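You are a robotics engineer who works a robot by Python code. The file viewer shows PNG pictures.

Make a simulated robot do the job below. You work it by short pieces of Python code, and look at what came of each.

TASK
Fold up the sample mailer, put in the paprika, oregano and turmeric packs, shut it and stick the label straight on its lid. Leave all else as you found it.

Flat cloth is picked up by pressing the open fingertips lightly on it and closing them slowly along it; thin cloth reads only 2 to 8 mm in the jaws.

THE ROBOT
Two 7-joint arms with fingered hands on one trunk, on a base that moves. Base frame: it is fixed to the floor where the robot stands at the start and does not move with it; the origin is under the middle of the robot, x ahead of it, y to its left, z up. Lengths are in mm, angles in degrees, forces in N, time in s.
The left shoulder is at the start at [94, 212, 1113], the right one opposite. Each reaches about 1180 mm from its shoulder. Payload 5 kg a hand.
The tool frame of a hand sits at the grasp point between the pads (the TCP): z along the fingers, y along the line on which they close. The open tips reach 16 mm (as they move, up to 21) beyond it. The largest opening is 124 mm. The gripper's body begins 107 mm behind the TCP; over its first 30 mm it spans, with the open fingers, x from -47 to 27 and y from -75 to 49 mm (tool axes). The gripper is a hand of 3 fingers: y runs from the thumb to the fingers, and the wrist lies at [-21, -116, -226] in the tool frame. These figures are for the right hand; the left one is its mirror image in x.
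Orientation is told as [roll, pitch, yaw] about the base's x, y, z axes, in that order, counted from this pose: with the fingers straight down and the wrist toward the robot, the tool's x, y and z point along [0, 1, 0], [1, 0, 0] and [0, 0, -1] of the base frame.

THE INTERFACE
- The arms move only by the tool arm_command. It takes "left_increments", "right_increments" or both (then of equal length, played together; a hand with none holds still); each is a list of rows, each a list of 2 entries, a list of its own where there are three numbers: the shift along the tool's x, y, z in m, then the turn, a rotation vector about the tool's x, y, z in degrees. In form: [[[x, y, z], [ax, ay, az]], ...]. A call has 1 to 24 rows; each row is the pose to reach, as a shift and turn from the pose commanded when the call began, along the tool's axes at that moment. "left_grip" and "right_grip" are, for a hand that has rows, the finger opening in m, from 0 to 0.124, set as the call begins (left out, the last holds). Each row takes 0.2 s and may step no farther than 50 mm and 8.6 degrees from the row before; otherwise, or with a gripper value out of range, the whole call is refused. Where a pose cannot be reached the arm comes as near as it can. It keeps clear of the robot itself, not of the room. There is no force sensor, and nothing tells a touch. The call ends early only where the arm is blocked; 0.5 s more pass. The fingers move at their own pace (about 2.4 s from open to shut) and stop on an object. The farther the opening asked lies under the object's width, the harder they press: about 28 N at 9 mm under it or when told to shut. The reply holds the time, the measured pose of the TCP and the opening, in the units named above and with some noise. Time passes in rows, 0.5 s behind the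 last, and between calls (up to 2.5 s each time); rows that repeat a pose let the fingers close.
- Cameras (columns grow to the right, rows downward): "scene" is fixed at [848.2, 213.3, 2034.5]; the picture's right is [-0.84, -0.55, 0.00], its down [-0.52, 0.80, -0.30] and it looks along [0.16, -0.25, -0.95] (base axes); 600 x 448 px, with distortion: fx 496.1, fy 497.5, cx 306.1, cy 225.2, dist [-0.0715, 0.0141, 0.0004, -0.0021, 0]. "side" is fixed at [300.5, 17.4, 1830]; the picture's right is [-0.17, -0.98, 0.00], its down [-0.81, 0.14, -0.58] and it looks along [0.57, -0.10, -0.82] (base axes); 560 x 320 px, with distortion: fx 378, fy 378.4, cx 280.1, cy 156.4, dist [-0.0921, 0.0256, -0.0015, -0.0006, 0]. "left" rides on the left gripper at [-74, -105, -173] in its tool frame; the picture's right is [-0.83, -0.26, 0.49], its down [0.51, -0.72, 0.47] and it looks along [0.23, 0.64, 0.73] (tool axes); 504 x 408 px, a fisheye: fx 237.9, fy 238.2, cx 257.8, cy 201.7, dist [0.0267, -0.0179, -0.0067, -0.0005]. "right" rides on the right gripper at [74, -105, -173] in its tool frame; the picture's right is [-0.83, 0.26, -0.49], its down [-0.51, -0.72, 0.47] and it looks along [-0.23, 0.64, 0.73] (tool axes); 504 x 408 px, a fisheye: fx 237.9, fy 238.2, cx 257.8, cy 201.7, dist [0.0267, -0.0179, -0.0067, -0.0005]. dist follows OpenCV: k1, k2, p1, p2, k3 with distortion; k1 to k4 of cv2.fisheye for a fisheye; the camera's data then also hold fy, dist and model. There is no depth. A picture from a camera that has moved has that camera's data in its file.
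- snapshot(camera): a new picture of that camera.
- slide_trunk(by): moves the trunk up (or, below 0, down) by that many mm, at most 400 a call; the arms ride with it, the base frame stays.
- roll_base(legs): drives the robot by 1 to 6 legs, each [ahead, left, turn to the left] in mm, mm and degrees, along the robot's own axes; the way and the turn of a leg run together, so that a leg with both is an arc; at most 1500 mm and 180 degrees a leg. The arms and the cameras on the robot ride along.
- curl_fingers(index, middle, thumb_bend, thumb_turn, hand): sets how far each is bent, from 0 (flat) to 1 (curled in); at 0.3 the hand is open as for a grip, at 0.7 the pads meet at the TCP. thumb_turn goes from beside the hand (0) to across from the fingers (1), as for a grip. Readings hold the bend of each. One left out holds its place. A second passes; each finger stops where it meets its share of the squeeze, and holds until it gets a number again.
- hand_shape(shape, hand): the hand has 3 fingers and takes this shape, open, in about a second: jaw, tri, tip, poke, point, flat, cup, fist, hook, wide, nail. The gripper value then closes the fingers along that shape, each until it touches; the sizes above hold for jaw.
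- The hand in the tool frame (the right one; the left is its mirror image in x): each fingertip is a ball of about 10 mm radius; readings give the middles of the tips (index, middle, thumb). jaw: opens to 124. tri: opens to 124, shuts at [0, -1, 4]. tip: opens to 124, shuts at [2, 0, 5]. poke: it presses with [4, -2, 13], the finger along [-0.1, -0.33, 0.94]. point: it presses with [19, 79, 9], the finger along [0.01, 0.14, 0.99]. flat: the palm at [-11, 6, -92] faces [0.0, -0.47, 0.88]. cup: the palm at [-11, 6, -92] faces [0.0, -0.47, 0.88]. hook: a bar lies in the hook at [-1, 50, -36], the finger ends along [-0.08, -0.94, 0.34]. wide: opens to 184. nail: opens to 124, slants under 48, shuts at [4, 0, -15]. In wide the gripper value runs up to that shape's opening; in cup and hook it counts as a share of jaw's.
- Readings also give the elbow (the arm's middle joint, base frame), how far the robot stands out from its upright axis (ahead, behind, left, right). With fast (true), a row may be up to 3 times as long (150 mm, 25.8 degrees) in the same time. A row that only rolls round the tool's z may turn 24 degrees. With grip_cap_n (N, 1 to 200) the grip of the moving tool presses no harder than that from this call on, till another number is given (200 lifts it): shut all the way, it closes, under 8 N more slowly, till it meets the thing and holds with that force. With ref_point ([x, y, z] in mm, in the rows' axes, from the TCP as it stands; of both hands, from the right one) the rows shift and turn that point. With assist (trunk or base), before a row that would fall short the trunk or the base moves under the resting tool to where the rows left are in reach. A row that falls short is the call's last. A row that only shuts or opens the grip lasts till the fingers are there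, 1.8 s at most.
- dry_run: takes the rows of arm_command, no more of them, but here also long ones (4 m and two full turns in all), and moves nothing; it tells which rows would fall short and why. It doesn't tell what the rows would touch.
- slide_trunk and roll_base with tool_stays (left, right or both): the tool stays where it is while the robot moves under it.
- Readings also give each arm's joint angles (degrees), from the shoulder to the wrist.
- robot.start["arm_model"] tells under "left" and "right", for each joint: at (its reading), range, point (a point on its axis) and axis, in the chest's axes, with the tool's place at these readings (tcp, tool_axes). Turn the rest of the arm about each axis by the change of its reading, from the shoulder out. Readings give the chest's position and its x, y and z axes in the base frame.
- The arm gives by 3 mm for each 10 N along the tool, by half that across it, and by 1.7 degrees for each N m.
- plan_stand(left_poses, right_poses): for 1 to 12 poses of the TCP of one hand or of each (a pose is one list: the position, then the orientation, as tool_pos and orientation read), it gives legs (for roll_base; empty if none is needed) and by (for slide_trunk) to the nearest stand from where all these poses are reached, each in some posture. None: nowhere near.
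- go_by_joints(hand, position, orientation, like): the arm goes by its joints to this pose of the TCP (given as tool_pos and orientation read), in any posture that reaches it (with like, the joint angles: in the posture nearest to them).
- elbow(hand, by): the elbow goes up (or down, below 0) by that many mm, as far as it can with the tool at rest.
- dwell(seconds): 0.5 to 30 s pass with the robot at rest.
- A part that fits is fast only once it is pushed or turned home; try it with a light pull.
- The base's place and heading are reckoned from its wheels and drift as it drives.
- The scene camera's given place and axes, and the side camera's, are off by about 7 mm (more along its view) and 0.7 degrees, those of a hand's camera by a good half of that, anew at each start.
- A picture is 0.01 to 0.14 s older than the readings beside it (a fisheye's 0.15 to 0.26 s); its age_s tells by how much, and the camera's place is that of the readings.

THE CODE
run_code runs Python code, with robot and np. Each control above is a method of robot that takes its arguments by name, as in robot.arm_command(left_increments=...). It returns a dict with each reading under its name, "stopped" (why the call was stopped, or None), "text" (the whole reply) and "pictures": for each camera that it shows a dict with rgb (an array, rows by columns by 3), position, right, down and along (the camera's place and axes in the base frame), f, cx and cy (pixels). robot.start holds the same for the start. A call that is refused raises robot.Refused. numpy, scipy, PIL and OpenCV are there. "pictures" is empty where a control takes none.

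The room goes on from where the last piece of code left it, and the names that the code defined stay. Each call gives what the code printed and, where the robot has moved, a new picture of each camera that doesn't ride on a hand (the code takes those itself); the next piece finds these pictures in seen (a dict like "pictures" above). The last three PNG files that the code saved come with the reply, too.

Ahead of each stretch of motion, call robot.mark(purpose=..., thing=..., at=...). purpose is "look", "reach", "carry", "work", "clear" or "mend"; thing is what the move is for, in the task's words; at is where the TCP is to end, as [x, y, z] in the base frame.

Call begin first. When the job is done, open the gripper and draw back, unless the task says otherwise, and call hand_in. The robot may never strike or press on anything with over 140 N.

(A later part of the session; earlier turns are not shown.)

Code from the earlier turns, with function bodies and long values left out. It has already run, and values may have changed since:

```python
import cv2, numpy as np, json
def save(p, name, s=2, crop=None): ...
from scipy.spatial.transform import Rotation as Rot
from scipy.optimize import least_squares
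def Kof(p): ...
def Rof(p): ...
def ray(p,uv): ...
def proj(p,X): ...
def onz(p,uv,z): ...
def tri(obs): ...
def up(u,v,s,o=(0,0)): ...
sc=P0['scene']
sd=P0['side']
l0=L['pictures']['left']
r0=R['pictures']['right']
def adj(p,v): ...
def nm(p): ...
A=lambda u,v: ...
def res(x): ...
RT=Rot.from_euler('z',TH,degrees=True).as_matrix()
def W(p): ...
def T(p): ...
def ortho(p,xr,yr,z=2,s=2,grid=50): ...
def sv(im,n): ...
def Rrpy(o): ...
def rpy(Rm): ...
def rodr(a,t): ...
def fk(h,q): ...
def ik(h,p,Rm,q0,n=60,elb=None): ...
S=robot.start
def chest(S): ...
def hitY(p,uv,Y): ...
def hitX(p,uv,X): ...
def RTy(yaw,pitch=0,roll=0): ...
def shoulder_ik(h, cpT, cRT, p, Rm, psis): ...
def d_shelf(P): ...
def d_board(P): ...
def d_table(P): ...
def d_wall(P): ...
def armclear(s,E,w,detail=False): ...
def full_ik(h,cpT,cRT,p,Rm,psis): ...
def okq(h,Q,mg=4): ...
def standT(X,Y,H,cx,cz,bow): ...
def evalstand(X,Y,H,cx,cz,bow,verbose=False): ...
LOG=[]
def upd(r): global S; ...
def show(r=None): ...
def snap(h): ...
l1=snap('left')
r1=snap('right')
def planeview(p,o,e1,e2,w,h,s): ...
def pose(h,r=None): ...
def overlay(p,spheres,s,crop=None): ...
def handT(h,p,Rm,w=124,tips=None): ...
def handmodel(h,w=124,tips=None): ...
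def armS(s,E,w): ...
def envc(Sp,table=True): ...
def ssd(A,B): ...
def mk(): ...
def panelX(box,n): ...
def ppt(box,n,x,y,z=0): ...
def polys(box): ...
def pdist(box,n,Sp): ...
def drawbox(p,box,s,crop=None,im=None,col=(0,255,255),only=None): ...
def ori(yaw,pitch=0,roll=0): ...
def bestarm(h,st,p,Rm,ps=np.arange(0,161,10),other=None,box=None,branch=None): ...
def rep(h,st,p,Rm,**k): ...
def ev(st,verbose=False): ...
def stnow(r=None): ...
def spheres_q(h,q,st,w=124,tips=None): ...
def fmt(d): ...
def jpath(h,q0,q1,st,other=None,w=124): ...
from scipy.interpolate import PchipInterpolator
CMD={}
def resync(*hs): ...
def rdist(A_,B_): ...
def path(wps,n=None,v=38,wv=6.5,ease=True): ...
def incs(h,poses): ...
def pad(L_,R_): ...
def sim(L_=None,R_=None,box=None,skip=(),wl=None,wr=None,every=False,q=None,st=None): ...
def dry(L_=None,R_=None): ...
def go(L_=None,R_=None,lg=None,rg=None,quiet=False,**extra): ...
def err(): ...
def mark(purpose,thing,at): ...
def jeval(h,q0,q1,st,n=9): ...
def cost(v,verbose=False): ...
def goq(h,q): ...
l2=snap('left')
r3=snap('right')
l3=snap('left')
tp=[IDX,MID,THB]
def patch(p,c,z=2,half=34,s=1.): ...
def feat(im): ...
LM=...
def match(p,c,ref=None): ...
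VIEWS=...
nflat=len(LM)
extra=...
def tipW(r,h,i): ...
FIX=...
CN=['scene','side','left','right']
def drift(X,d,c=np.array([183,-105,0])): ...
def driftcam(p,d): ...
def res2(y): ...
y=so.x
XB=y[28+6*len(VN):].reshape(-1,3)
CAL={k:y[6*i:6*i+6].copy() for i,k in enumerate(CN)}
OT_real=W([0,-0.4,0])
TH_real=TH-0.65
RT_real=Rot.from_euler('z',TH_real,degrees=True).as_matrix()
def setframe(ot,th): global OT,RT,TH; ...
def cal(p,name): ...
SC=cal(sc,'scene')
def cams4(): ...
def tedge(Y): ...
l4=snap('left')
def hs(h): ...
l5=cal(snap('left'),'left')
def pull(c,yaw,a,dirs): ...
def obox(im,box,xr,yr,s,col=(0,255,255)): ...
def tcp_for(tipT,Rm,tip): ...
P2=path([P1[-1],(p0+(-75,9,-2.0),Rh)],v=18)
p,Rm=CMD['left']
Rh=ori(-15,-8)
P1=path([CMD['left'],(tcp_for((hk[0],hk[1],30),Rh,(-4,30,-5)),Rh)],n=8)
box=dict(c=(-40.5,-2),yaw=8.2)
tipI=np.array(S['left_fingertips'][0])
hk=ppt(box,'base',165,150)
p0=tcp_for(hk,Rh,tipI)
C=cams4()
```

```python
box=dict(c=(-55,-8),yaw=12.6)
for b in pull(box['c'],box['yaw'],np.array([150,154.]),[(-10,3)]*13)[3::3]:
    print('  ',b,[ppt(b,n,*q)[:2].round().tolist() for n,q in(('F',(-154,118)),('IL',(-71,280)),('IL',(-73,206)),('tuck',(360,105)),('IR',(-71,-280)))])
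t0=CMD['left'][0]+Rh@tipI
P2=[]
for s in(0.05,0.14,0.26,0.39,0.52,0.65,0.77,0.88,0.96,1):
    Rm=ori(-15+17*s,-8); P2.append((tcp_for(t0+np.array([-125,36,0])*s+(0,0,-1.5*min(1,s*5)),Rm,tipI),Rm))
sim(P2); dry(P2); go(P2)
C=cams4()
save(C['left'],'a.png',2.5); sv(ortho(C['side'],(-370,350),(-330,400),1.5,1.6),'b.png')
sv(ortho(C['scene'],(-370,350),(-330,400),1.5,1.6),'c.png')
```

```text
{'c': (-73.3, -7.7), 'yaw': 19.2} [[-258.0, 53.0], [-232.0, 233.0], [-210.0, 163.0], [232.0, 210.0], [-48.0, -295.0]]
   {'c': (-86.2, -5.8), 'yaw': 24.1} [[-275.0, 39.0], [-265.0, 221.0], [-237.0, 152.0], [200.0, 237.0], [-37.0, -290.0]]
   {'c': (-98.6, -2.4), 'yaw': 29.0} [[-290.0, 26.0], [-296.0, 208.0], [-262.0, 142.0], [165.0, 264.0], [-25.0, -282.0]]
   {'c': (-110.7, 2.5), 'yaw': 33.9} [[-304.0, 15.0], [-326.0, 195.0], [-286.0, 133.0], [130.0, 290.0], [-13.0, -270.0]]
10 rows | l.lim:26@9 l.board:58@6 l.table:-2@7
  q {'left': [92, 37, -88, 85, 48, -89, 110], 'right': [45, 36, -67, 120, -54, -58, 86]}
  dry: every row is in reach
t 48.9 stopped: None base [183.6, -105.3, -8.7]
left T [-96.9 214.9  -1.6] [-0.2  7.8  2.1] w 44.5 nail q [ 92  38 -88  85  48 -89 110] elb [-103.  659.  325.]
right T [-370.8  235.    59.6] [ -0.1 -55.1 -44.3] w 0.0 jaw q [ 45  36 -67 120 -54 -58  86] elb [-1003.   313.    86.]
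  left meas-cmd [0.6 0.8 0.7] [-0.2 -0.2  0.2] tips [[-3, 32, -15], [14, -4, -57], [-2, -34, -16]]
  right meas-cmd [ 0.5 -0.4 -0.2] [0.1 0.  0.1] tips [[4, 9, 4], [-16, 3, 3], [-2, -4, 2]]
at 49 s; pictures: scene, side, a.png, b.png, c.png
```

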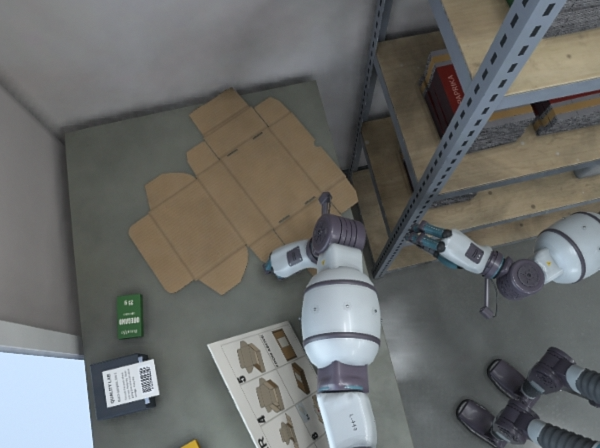

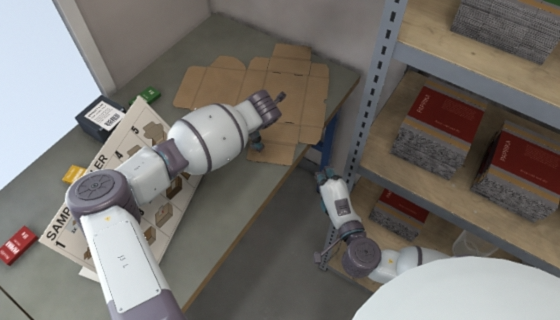

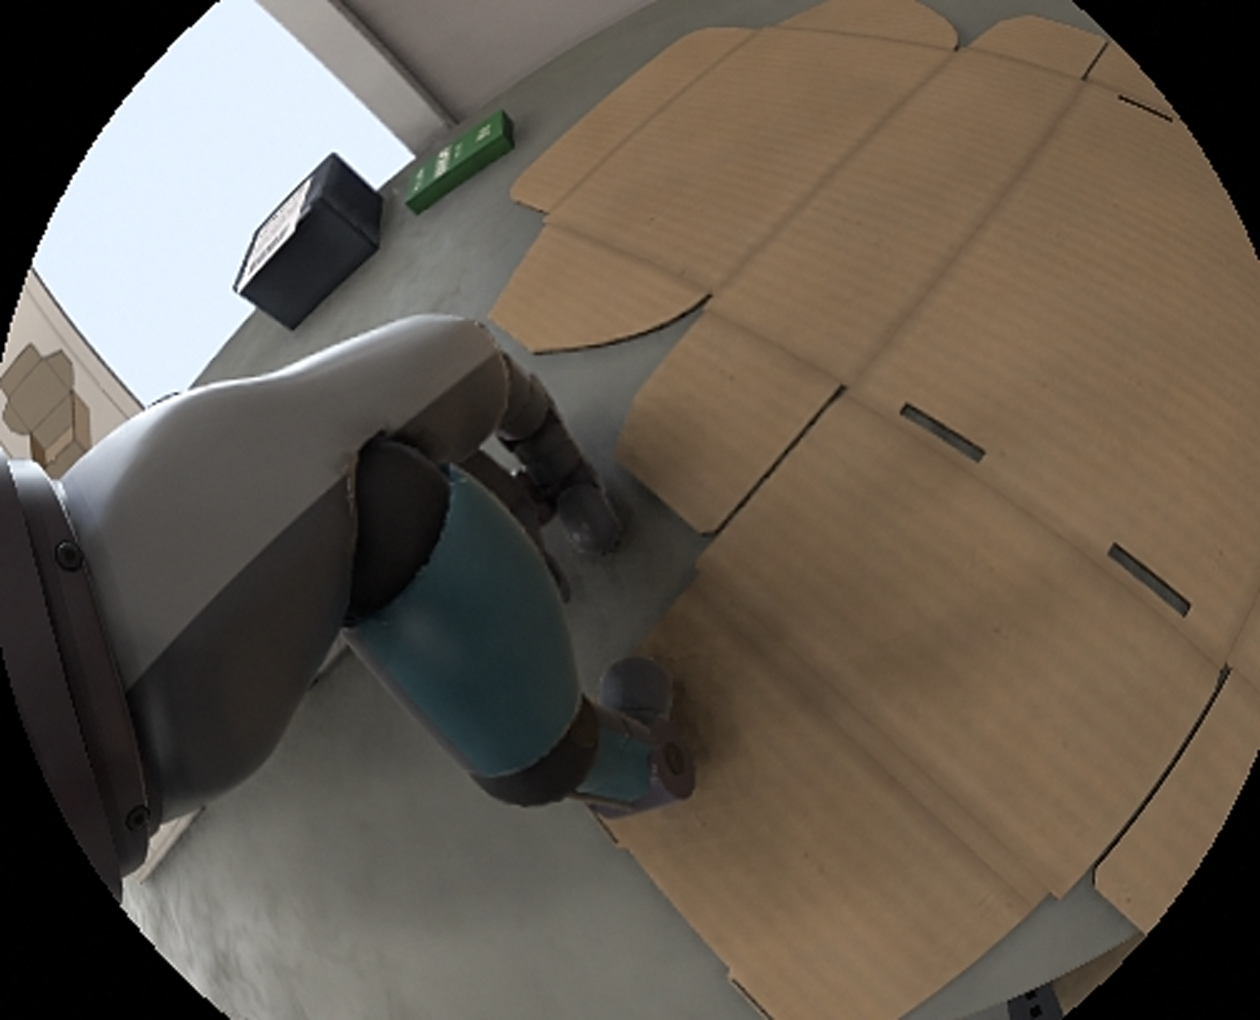

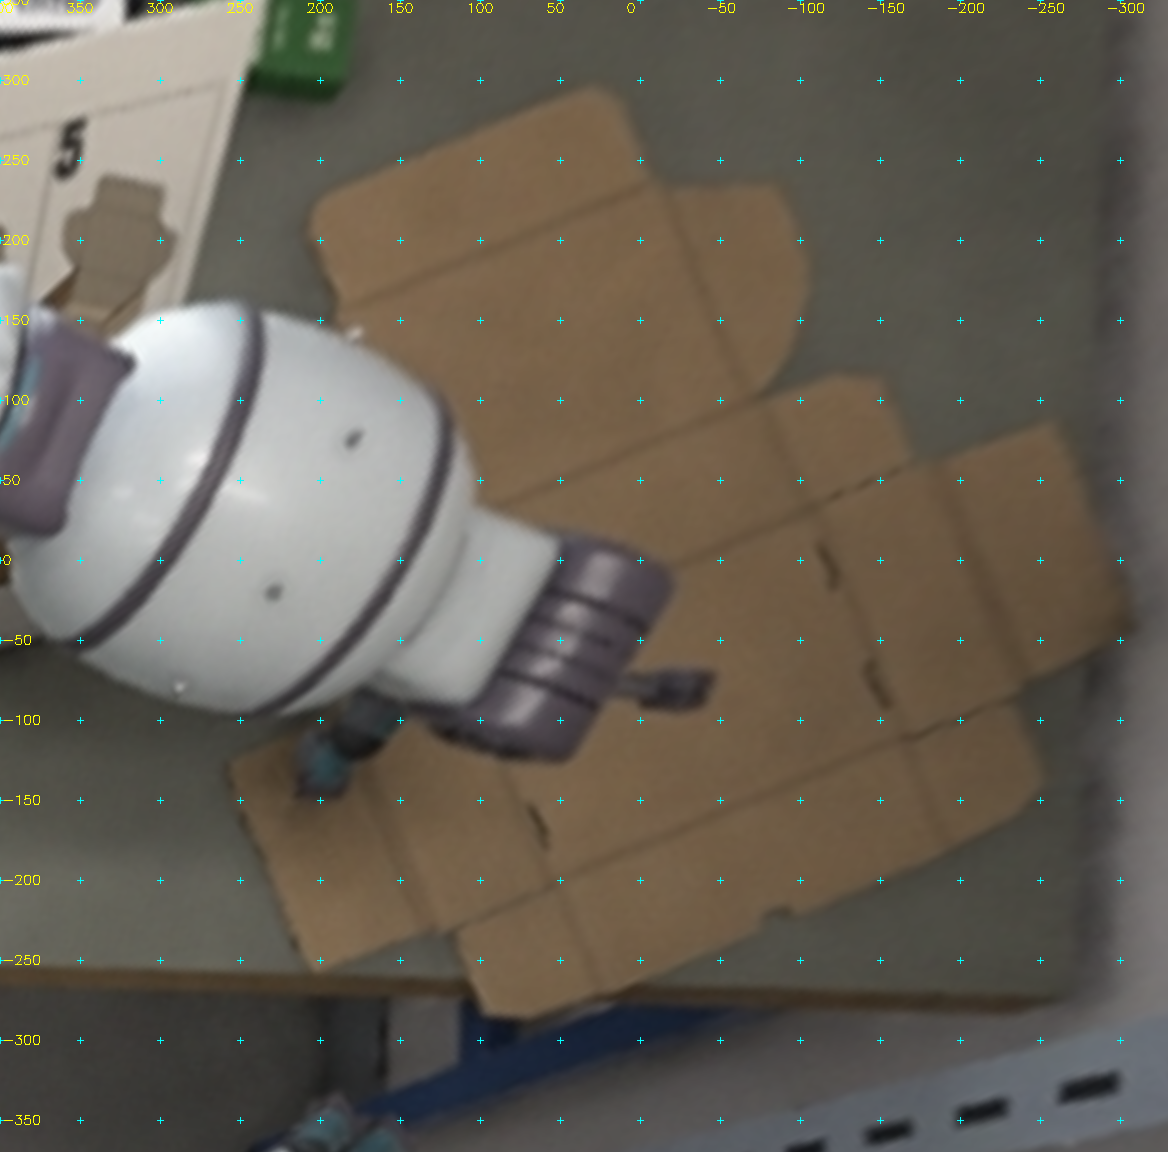

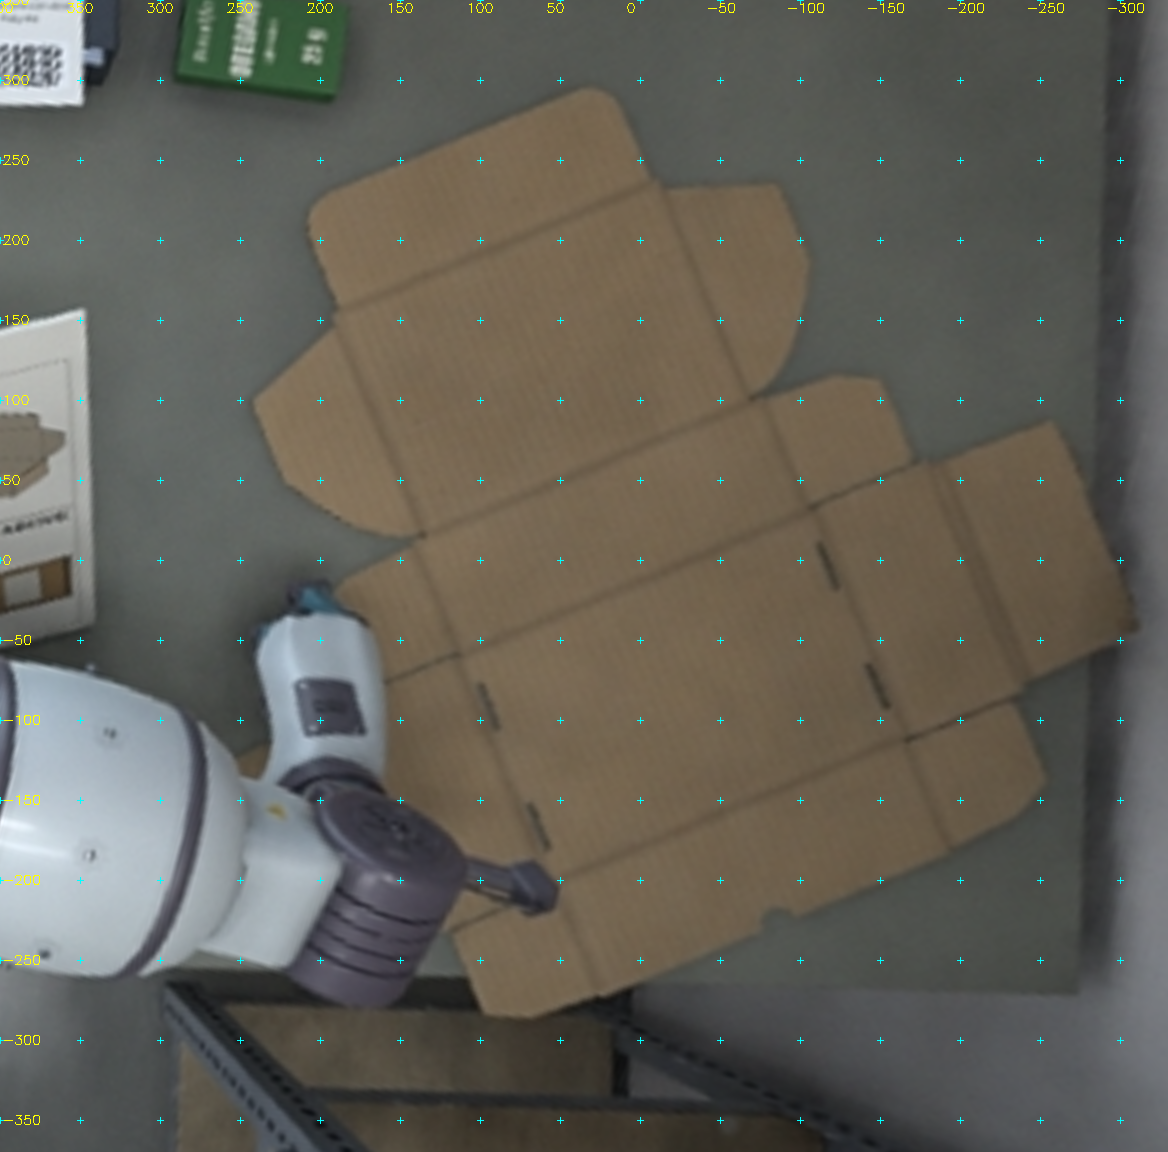

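```python
box=dict(c=(-84,-28),yaw=22)
t0=CMD['left'][0]+CMD['left'][1]@tipI; print(t0,ppt(box,'IL',73,222))
for b in pull(box['c'],box['yaw'],np.array([73,222.]),[(-10,-1.3)]*7)[2::2]:
    print('  ',b,[ppt(b,n,*q)[:2].round().tolist() for n,q in(('F',(-154,118)),('IL',(-71,280)),('IL',(-73,206)),('tuck',(360,105)),('IR',(-71,-280)))])
tips_=PchipInterpolator([0,.32,1],[t0,(-96,203,t0[2]),(-160,193,t0[2])])
P2=[]
for s in(0.07,0.2,0.33,0.46,0.6,0.74,0.87,0.96,1):
    Rm=ori(2+8*s,-8); P2.append((tcp_for(tips_(s),Rm,tipI),Rm))
sim(P2); dry(P2); mark('carry','sample mailer',P2[-1][0]); go(P2)
C=cams4()
save(C['left'],'a.png',2.5); sv(ortho(C['side'],(-370,350),(-330,400),1.5,1.6),'b.png')
save(C['right'],'c.png',2.5)
```

```text
[-63.58126196 212.0002087    7.        ] [-99.47824235 205.18109703   1.5       ]
   {'c': (-95.9, -30.0), 'yaw': 26.5} [[-286.0, 7.0], [-284.0, 189.0], [-253.0, 122.0], [179.0, 225.0], [-35.0, -312.0]]
   {'c': (-104.0, -30.5), 'yaw': 29.4} [[-296.0, -3.0], [-303.0, 179.0], [-269.0, 113.0], [158.0, 238.0], [-28.0, -309.0]]
   {'c': (-112.3, -30.5), 'yaw': 32.4} [[-306.0, -13.0], [-322.0, 168.0], [-284.0, 104.0], [135.0, 251.0], [-22.0, -305.0]]
9 rows | l.lim:17@8 l.shelf:86@8 l.board:60@0 l.table:-2@8 arms:80@8
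  q {'left': [91, 30, -87, 87, 49, -98, 124], 'right': [45, 36, -67, 120, -54, -58, 86]}
  dry: every row is in reach
t 51.0 stopped: None base [183.6, -105.3, -8.7]
left T [-193.9  190.1   -2.3] [-0.2  7.8  9.9] w 45.1 nail q [ 91  30 -87  87  49 -98 124] elb [-137.  612.  308.]
right T [-370.9  234.9   59.3] [ -0.1 -55.1 -44.4] w 0.0 jaw q [ 45  36 -67 120 -54 -58  86] elb [-996.  312.   86.]
  left meas-cmd [-0.1 -0.2 -0. ] [-0.2 -0.2 -0. ] tips [[-3, 32, -15], [14, -4, -57], [-2, -34, -16]]
  right meas-cmd [ 0.4 -0.4 -0.5] [ 0.1  0.  -0. ] tips [[4, 9, 4], [-16, 3, 3], [-2, -4, 2]]
at 51 s; pictures: scene, side, a.png, b.png, c.png
```

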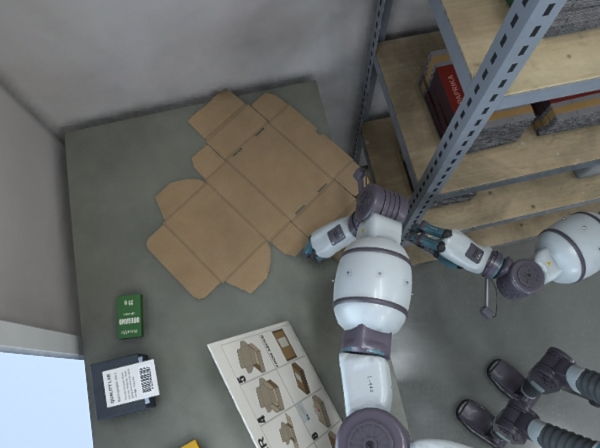

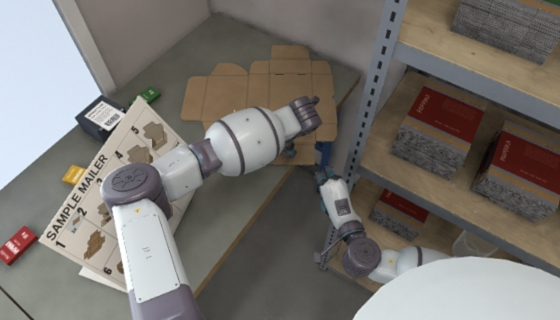

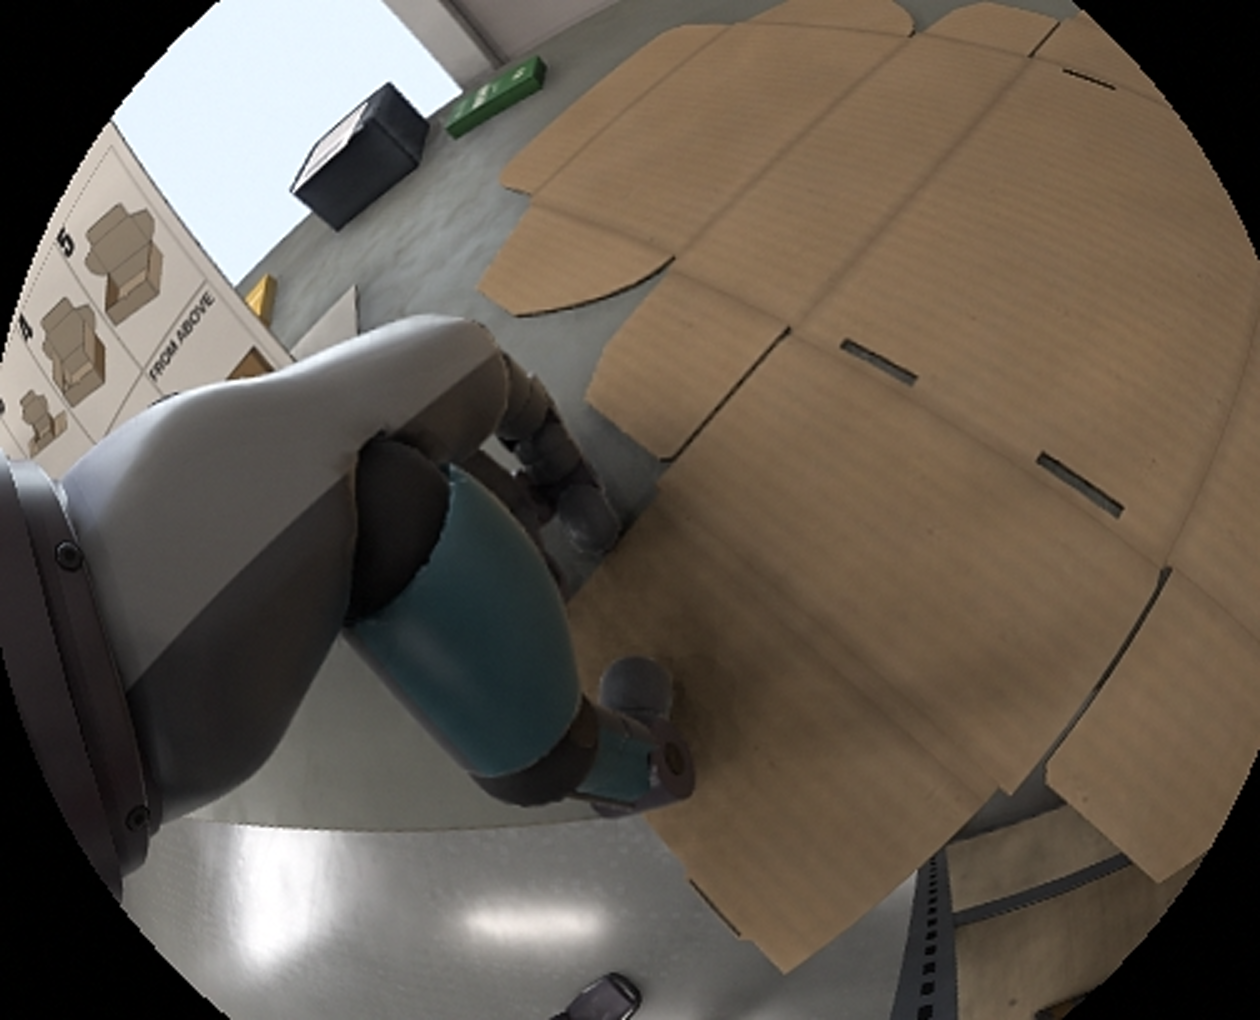

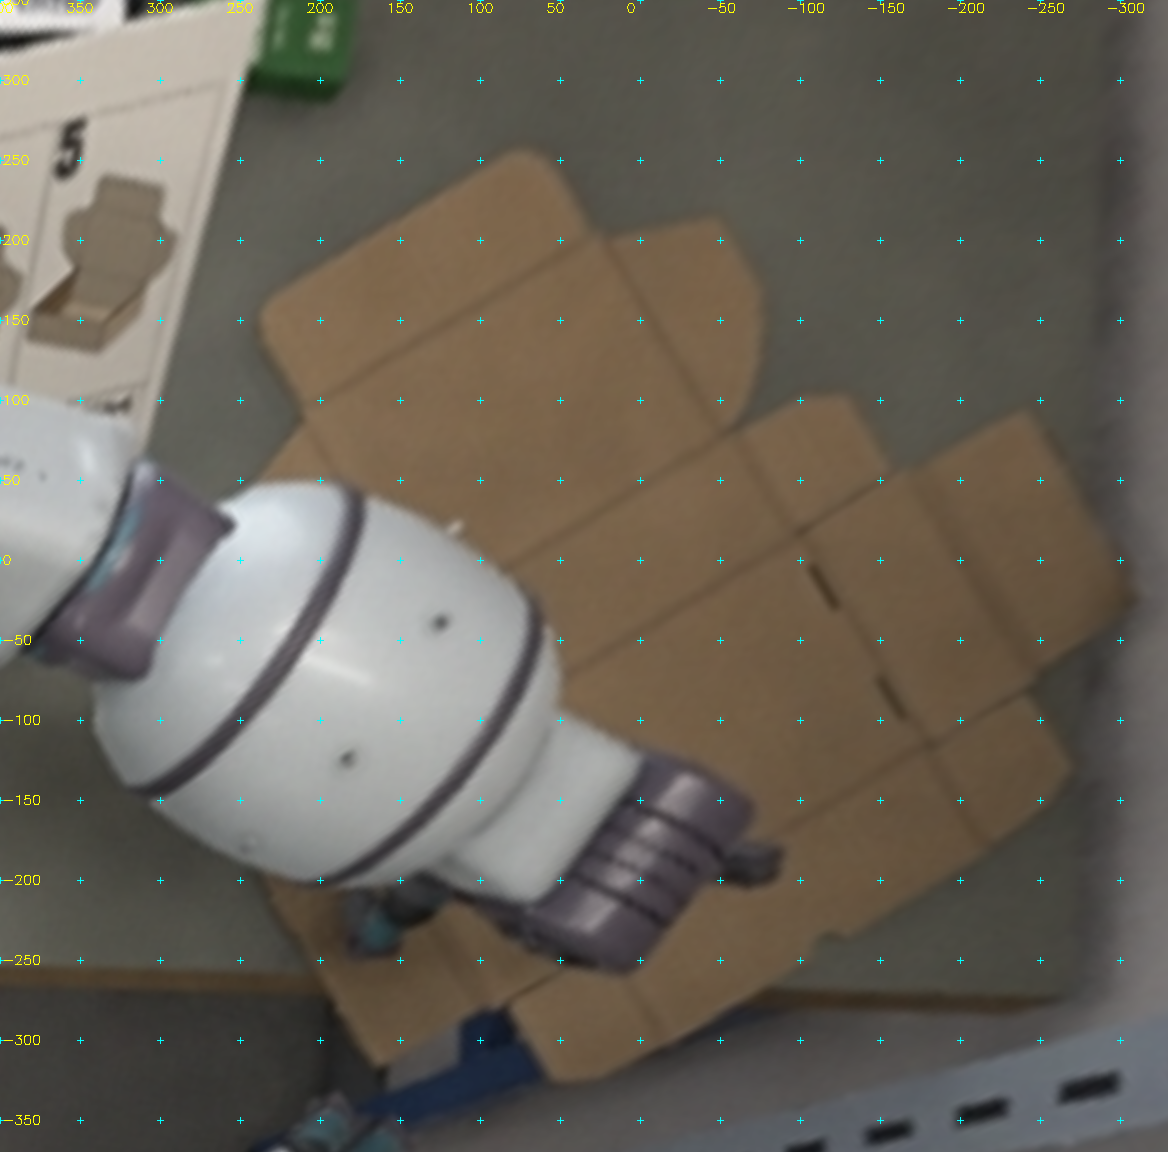

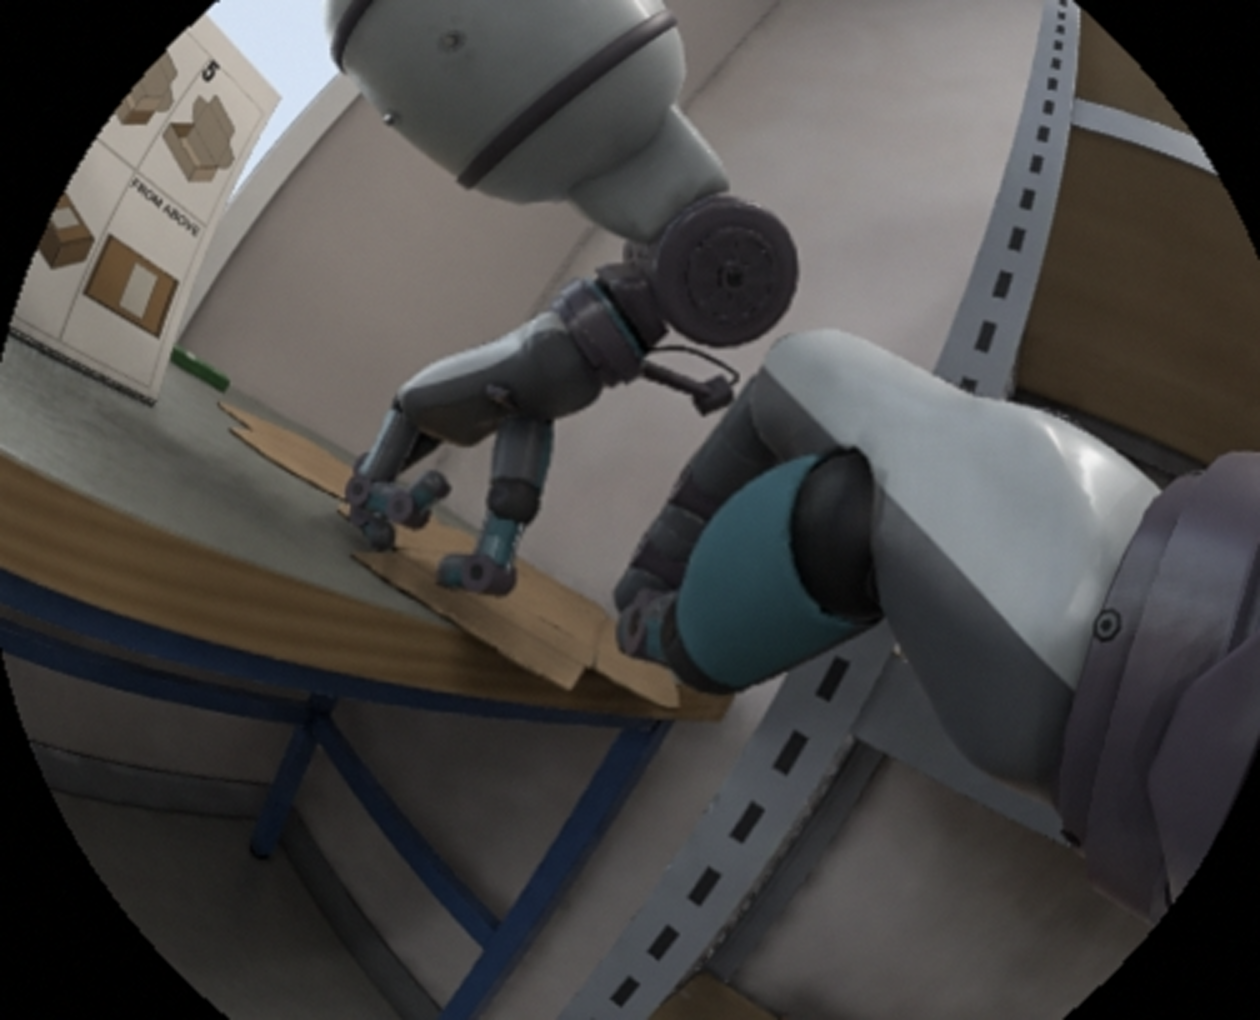

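```python
def setp(box,free,v):
    b=dict(box); c=list(b['c'])
    for k,val in zip(free,v):
        if k=='x': c[0]=float(val)
        elif k=='y': c[1]=float(val)
        else: b[k]=float(val)
    b['c']=tuple(c); return b
def getp(box,free): return np.array([box['c'][0] if k=='x' else box['c'][1] if k=='y' else box.get(k,1.5 if k=='z' else 0) for k in free],float)
def rb(b): return {k:(tuple(round(float(u),1) for u in v) if k=='c' else round(float(v),1)) for k,v in b.items()}
def fitbox(box,free,obs,quiet=False):
    v0=getp(box,free)
    def f(v):
        b=setp(box,free,v); return np.r_[np.concatenate([proj(p,W(ppt(b,n,*q)))[0]-uv for p,n,q,uv in obs]),(v-v0)*0.01]
    so=least_squares(f,v0,loss='soft_l1'); b=setp(box,free,so.x)
    if not quiet: print(rb(b),'res',so.fun[:2*len(obs)].reshape(-1,2).round(1).tolist())
    return b
U=lambda u,v:up(u,v,2.5)
box=fitbox(dict(c=(-109,-34),yaw=31.5),['x','y','yaw'],[(C['left'],'base',(40.5,115.3),U(879,362)),(C['left'],'base',(-40.5,115.3),U(1081,485)),(C['left'],'IL',(-71,280),U(786,973)),(C['left'],'base',(40.5,-115.3),U(1090,79)),(C['left'],'dL',(272,178),U(477,289))])
for cn,uv in(('left',U(356,285)),): print('support',T(onz(C[cn],uv,852)))
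print(T(onz(C['left'],[U(590,830),U(330,829),U(1000,818)],852)).round(1))
pin=ppt(box,'IL',-47,259); pin[2]=0.8; print(pin)
st=stnow()
for hd in(-35,-45,-55): rep('right',st,pin,ori(hd,90)); 
rep('right',st,(-303,313,0),ori(-57,90))
Rp=ori(-47,90); zf=Rp[:,2]
PR=path([CMD['right'],(pin-zf*60+(0,0,4),ori(-47,85)),(pin-zf*30,Rp),(pin-zf*3,Rp)])
sim(None,PR,box,wr=30); dry(None,PR)
```

```text
{'c': (-112.5, -40.3), 'yaw': 31.3} res [[-0.1, 0.5], [-0.7, 0.5], [1.0, -0.8], [0.2, 0.3], [-0.1, -0.4]]
support [[143.84563302 385.66953166   0.        ]]
[[-263.   220.     0. ]
 [-254.3  368.8    0. ]
 [-288.6   94.1    0. ]]
[-287.08412672  156.7588078     0.8       ]
right [-287.  157.    1.] 0:84s 10:79s 20:74s 30:69s 40:58s 50:44s 60:28s 70:6s 80:-22s 90:-44s 100:-61s 110:-71s 120:-75s 130:-71s [ 27  -2 -17  76  -5  45   6]
right [-287.  157.    1.] 0:114s 10:109s 20:104s 30:95s 40:80s 50:63s 60:41s 70:9s 80:-18s 90:-39s 100:-53s 110:-61s 120:-62s [ 26  -2 -21  76  11  46 -14]
right [-287.  157.    1.] 0:139s 10:134s 20:127s 30:113s 40:97s 50:77s 60:44s 70:14s 80:-11s 90:-30s 100:-42s 110:-47s [  27   -3  -26   75 -155  -50  148]
right [-303  313    0] 0:209t 10:209t 20:209t 30:175s 40:131s 50:92s 60:58s 70:30s 80:10s [  24    5  -51   85 -131  -65  122]
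9 rows | r.lim:27@0 r.shelf:42@0 r.table:20@8 arms:31@8 r.IL:13@8
  q {'left': [91, 30, -87, 87, 49, -98, 124], 'right': [49, 20, -71, 76, -107, -71, 133]}
  dry: every row is in reach
at 51 s; pictures: scene, side
```

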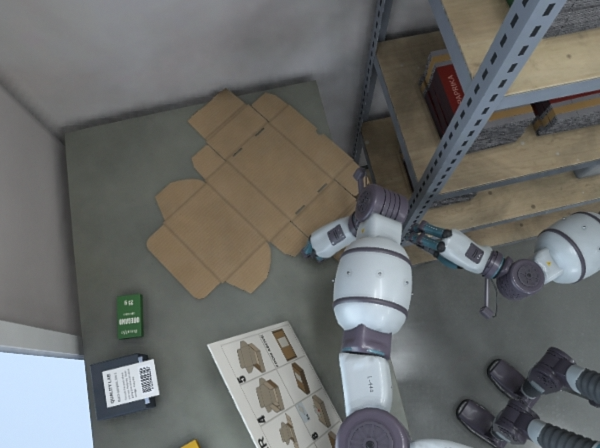

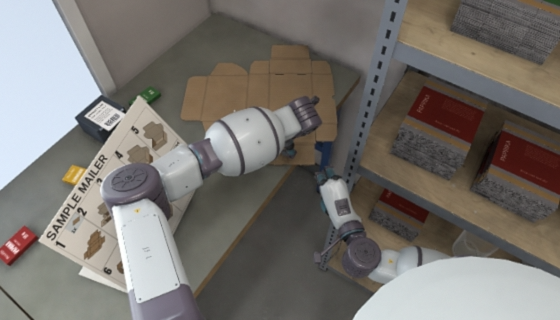

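```python
HIST=[]
_snap=snap
def snap(h):
    p=robot.snapshot(camera=h)['pictures'][h]; HIST.append((h,p,LOG[-1])); return p
l6=snap('left'); r6=snap('right'); sc6=snap('scene'); sd6=snap('side')
l5raw=adj(l5,np.zeros(6))
def unadj(q,v):
    p=dict(q); Rm=Rot.from_rotvec(np.radians(v[3:6])).as_matrix().T@Rof(q); p['right'],p['down'],p['along']=Rm; p['position']=q['position']-v[:3]@Rm; return p
l5r=unadj(l5,CAL['left'])
def patchb(p,b,c,half):
    g=np.arange(-half,half+.01,1.); XX,YY=np.meshgrid(g,g,indexing='ij'); Rm,t=panelX(b,'base')
    uv=proj(p,W(np.c_[c[0]+XX.ravel(),c[1]+YY.ravel(),np.zeros(XX.size)]@Rm.T+t)).astype(np.float32).reshape(*XX.shape,2)
    return cv2.remap(p['rgb'].astype(np.float32),uv[...,0],uv[...,1],cv2.INTER_CUBIC)
B0=dict(c=(0,0),yaw=0)
def matchb(p,b,c):
    a=feat(patchb(SC,B0,c,20)); bb=feat(patchb(p,b,c,34))
    m=cv2.matchTemplate(bb,a,cv2.TM_CCOEFF_NORMED); i,j=np.unravel_index(m.argmax(),m.shape)
    if not(0<i<m.shape[0]-1 and 0<j<m.shape[1]-1): return None
    di=(m[i-1,j]-m[i+1,j])/(2*(m[i-1,j]-2*m[i,j]+m[i+1,j])); dj=(m[i,j-1]-m[i,j+1])/(2*(m[i,j-1]-2*m[i,j]+m[i,j+1]))
    return proj(p,W(ppt(b,'base',c[0]+i+di-14,c[1]+j+dj-14)))[0],m[i,j]
BX=[B0,dict(c=(-21,8.5),yaw=2.1),dict(c=(-110,-36),yaw=31.3)]
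# views: picture, camera, odometry epoch, blank pose index
V2=[(sc,'scene',0,0),(sd,'side',0,0),(l0,'left',0,0),(r0,'right',0,0),(l1,'left',0,0),(r1,'right',0,0),(l2,'left',0,0),(l3,'left',1,0),(l4,'left',1,0),(l5r,'left',1,1),(l6,'left',1,2),(sc6,'scene',0,2),(sd6,'side',0,2)]
d0=y[24:27].copy(); O2=[]
for i,(p,cn,ep,bi) in enumerate(V2):
    pc=cal(p,cn)
    if ep==0 and cn in('left','right'): pc['position']=pc['position']-[d0[0],d0[1],0]
    o=[(k,m[0]) for k,c in enumerate(LM) for m in [matchb(pc,BX[bi],c)] if m and m[1]>(0.88 if abs(c[1])!=115 else 0.65)]
    O2.append(o); print(i,len(o),end='; ')
SLOT={9:(40.3,115.2),10:(-40.3,115.2),11:(40.3,-115.2),12:(-40.3,-115.2)}
FIX2=[((r3,'right',1),)+f[1:] if f[0]=='r3' else ((VIEWS[f[0]][0],VIEWS[f[0]][1],VIEWS[f[0]][2]),)+f[1:] for f in FIX]
EXT=[(n,VIEWS[v],uv) for n,o in extra.items() for v,uv in o]; EN=list(extra)
nv=len(V2)
def res3(z,ret=False):
    r=[]; cl=z[:24].reshape(4,6); r+=list((cl/np.array([[5,5,7,.5,.5,.5]]*2+[[3,3,3,.3,.3,.3]]*2)).ravel())
    d=z[24:27]; r+=list(d/[8,8,.7]); zt=z[27]; bp=z[28:37].reshape(3,3); Lm=z[37:87].reshape(25,2); r+=list(((Lm-LM)/1.0).ravel()); Xe=z[87:99].reshape(4,3); pv=z[99:].reshape(nv,6); r+=list((pv/[.5,.5,.5,.06,.06,.06]).ravel())
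    def cam(p,cn,ep,e=0):
        q=adj(p,cl[CN.index(cn)]+e); return driftcam(q,d) if ep else q
    for i,(p,cn,ep,bi) in enumerate(V2):
        q=cam(p,cn,ep,pv[i] if cn in('left','right') else 0); ks=[k for k,_ in O2[i]]
        X=np.c_[Lm[ks],np.zeros(len(ks))]@Rot.from_euler('z',bp[bi,2],degrees=True).as_matrix().T+[bp[bi,0],bp[bi,1],zt]
        dist=np.linalg.norm(X-q['position'],axis=1); sg=np.hypot(0.3,0.6*q['f']/dist)
        r+=list(((proj(q,X)-np.array([uv for _,uv in O2[i]]))/sg[:,None]).ravel())
    for vw,Xf,uv,ep in FIX2: r+=list((proj(cam(*vw),drift(Xf,d) if ep else Xf)[0]-uv)/0.8)
    for n,vw,uv in EXT: r+=list((proj(cam(*vw),Xe[EN.index(n)])[0]-uv)/0.7)
    r+=[Xe[0,2]-zt+1.5,Xe[3,2]/5,(zt-853.3)/1.0]
    return np.array(r)
bp0=[np.r_[(OT_real+RT_real@[*b['c'],0])[:2],TH_real+b['yaw']] for b in BX]
z0=np.r_[y[:27],853.5,np.ravel(bp0),np.ravel(LM),XB[nflat:].ravel(),np.zeros(nv*6)]
so=least_squares(res3,z0,loss='soft_l1',max_nfev=30); z=so.x
print(); print(z[:24].reshape(4,6).round(2),z[24:28].round(2),so.cost,len(so.fun)); print(z[99:].reshape(nv,6)[7:11].round(2))
print([( (RT_real.T@([*b[:2],852]-OT_real))[:2].round(1),round(b[2]-TH_real,2)) for b in z[28:37].reshape(3,3)])
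```

```text
0 25; 1 25; 2 22; 3 22; 4 25; 5 22; 6 24; 7 19; 8 13; 9 10; 10 14; 11 20; 12 17; 
[[ 2.07 -2.58  2.44 -0.03  0.68  0.09]
 [-0.29 -2.03  8.52  0.65  0.03 -0.35]
 [-0.26  3.27  6.02  0.18 -0.34  0.15]
 [ 5.75  1.17 -6.96  0.45  0.22 -0.29]] [ 2.4100e+00 -2.2500e+00 -1.1000e-01  8.5361e+02] 108.93448668300276 742
[[ 0.12 -0.73  0.13 -0.08 -0.01  0.05]
 [ 0.36  1.18  0.09  0.05 -0.06 -0.02]
 [-0.22 -0.21 -0.37 -0.03  0.03  0.  ]
 [-0.22 -0.16  0.05 -0.01  0.03 -0.01]]
[(array([-0.2, -1. ]), np.float64(0.0)), (array([-20.9,   8. ]), np.float64(2.14)), (array([-111.7,  -39.1]), np.float64(31.19))]
at 51 s; pictures: none, as the robot has not moved
```

```python
def reframe(ot,th):
    old={h:(W(CMD[h][0]),RT@CMD[h][1]) for h in CMD}; setframe(ot,th)
    for h in old: CMD[h]=(T(old[h][0]),RT.T@old[h][1])
CAL={k:z[6*i:6*i+6].copy() for i,k in enumerate(CN)}
d=z[24:27]; c_=np.array([183,-105,0])
reframe(Rot.from_euler('z',-d[2],degrees=True).apply(OT_real-c_-[d[0],d[1],0])+c_,TH_real-d[2])
SC=cal(sc,'scene'); B0=dict(c=(-0.2,-1),yaw=0)
def d_table(P): return np.hypot(np.maximum(tedge(P[...,1])-P[...,0],0),np.maximum(P[...,2],0))
box=dict(c=(-111.7,-39.1),yaw=31.2); pin=ppt(box,'IL',-46,258); pin[2]=0.8
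mark('reach','sample mailer',pin)
r=upd(robot.elbow(hand='right',by=-80)); resync('right'); show()
Rp=ori(-47,90); zf=Rp[:,2]
PR=path([CMD['right'],(pin-zf*62+(0,0,6),ori(-47,84)),(pin-zf*32,Rp),(pin-zf*3,Rp)],n=15)
PL=path([CMD['left'],(CMD['left'][0]+(10,10,35),ori(5,-6)),((-140,330,90),ori(-35,5)),((-150,430,90),ori(-68,15))],n=15)
sim(PL,PR,box,wr=34); dry(PL,PR)
```

```text
t 52.7 stopped: None base [183.6, -105.3, -8.7]
left T [-194.3  191.    -2.1] [-0.2  7.8  9.8] w 43.9 nail q [ 91  30 -87  87  49 -98 124] elb [-134.  610.  307.]
right T [-370.9  236.4   59.6] [ -0.1 -55.1 -44.4] w 0.0 jaw q [ 26  24 -43 120 -53 -40  68] elb [-996.  452.    8.]
15 rows | l.lim:13@14 l.shelf:90@0 l.board:41@6 l.table:23@0 l.IL:23@0 r.lim:25@0 r.shelf:61@14 r.table:18@14 arms:90@0 r.IL:15@12
  q {'left': [95, 81, -99, 131, 20, -42, 72], 'right': [39, 14, -53, 76, -124, -59, 139]}
  dry: every row is in reach
at 53 s; pictures: scene, side
```

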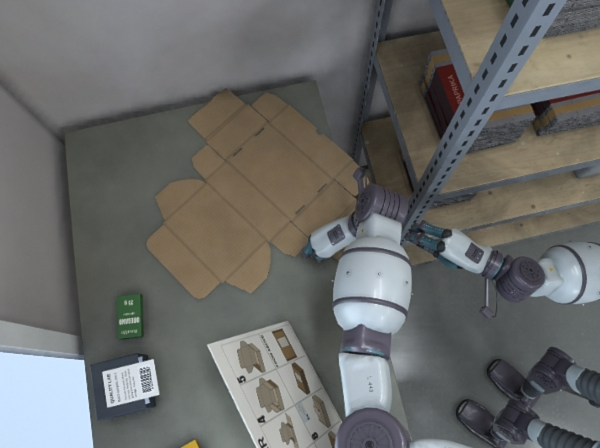

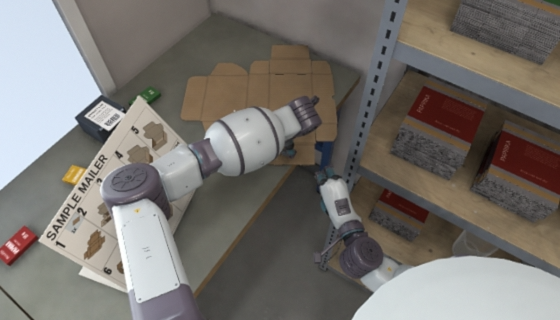

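```python
PL=path([CMD['left'],(CMD['left'][0]+(10,10,35),ori(5,-6)),((-160,280,85),ori(-30,3)),((-140,330,95),ori(-62,10))],n=14)
PR=path([CMD['right'],(pin-zf*62+(0,0,6),ori(-47,84)),(pin-zf*32,Rp),(pin-zf*3,Rp)],n=14)
sim(PL,PR,box,wr=34); go(PL,PR,rg=34)
C=cams4()
save(C['right'],'a.png',2.5); sv(drawbox(C['left'],box,2.5),'b.png'); sv(overlay(C['scene'],hs('right')[tp],6,(300,150,460,290)),'c.png')
```

```text
14 rows | l.lim:16@0 l.shelf:90@0 l.board:43@8 l.table:23@0 l.IL:23@0 r.lim:25@0 r.shelf:61@13 r.table:18@13 arms:90@0 r.IL:15@12
  q {'left': [99, 66, -97, 121, 31, -53, 71], 'right': [39, 14, -53, 76, -124, -59, 139]}
t 55.9 stopped: None base [183.6, -105.3, -8.7]
left T [-140.2  329.4   94.9] [  0.  -10.2 -62.1] w 43.9 nail q [ 99  66 -97 120  31 -53  71] elb [-58. 886. 402.]
right T [-287.4  159.8    0.9] [-176.8  -89.7  129.8] w 31.4 jaw q [  39   14  -53   75 -124  -60  140] elb [-868.  412.   14.]
  left meas-cmd [-0.2 -0.6 -0.1] [-0.2 -0.1 -0.1] tips [[-3, 32, -14], [14, -4, -57], [-2, -34, -16]]
  right meas-cmd [-0.7 -0.2  0.1] [-0.2 -0.2  0. ] tips [[8, 27, 6], [-16, 26, 5], [0, -28, 5]]
at 56 s; pictures: scene, side, a.png, b.png, c.png
```

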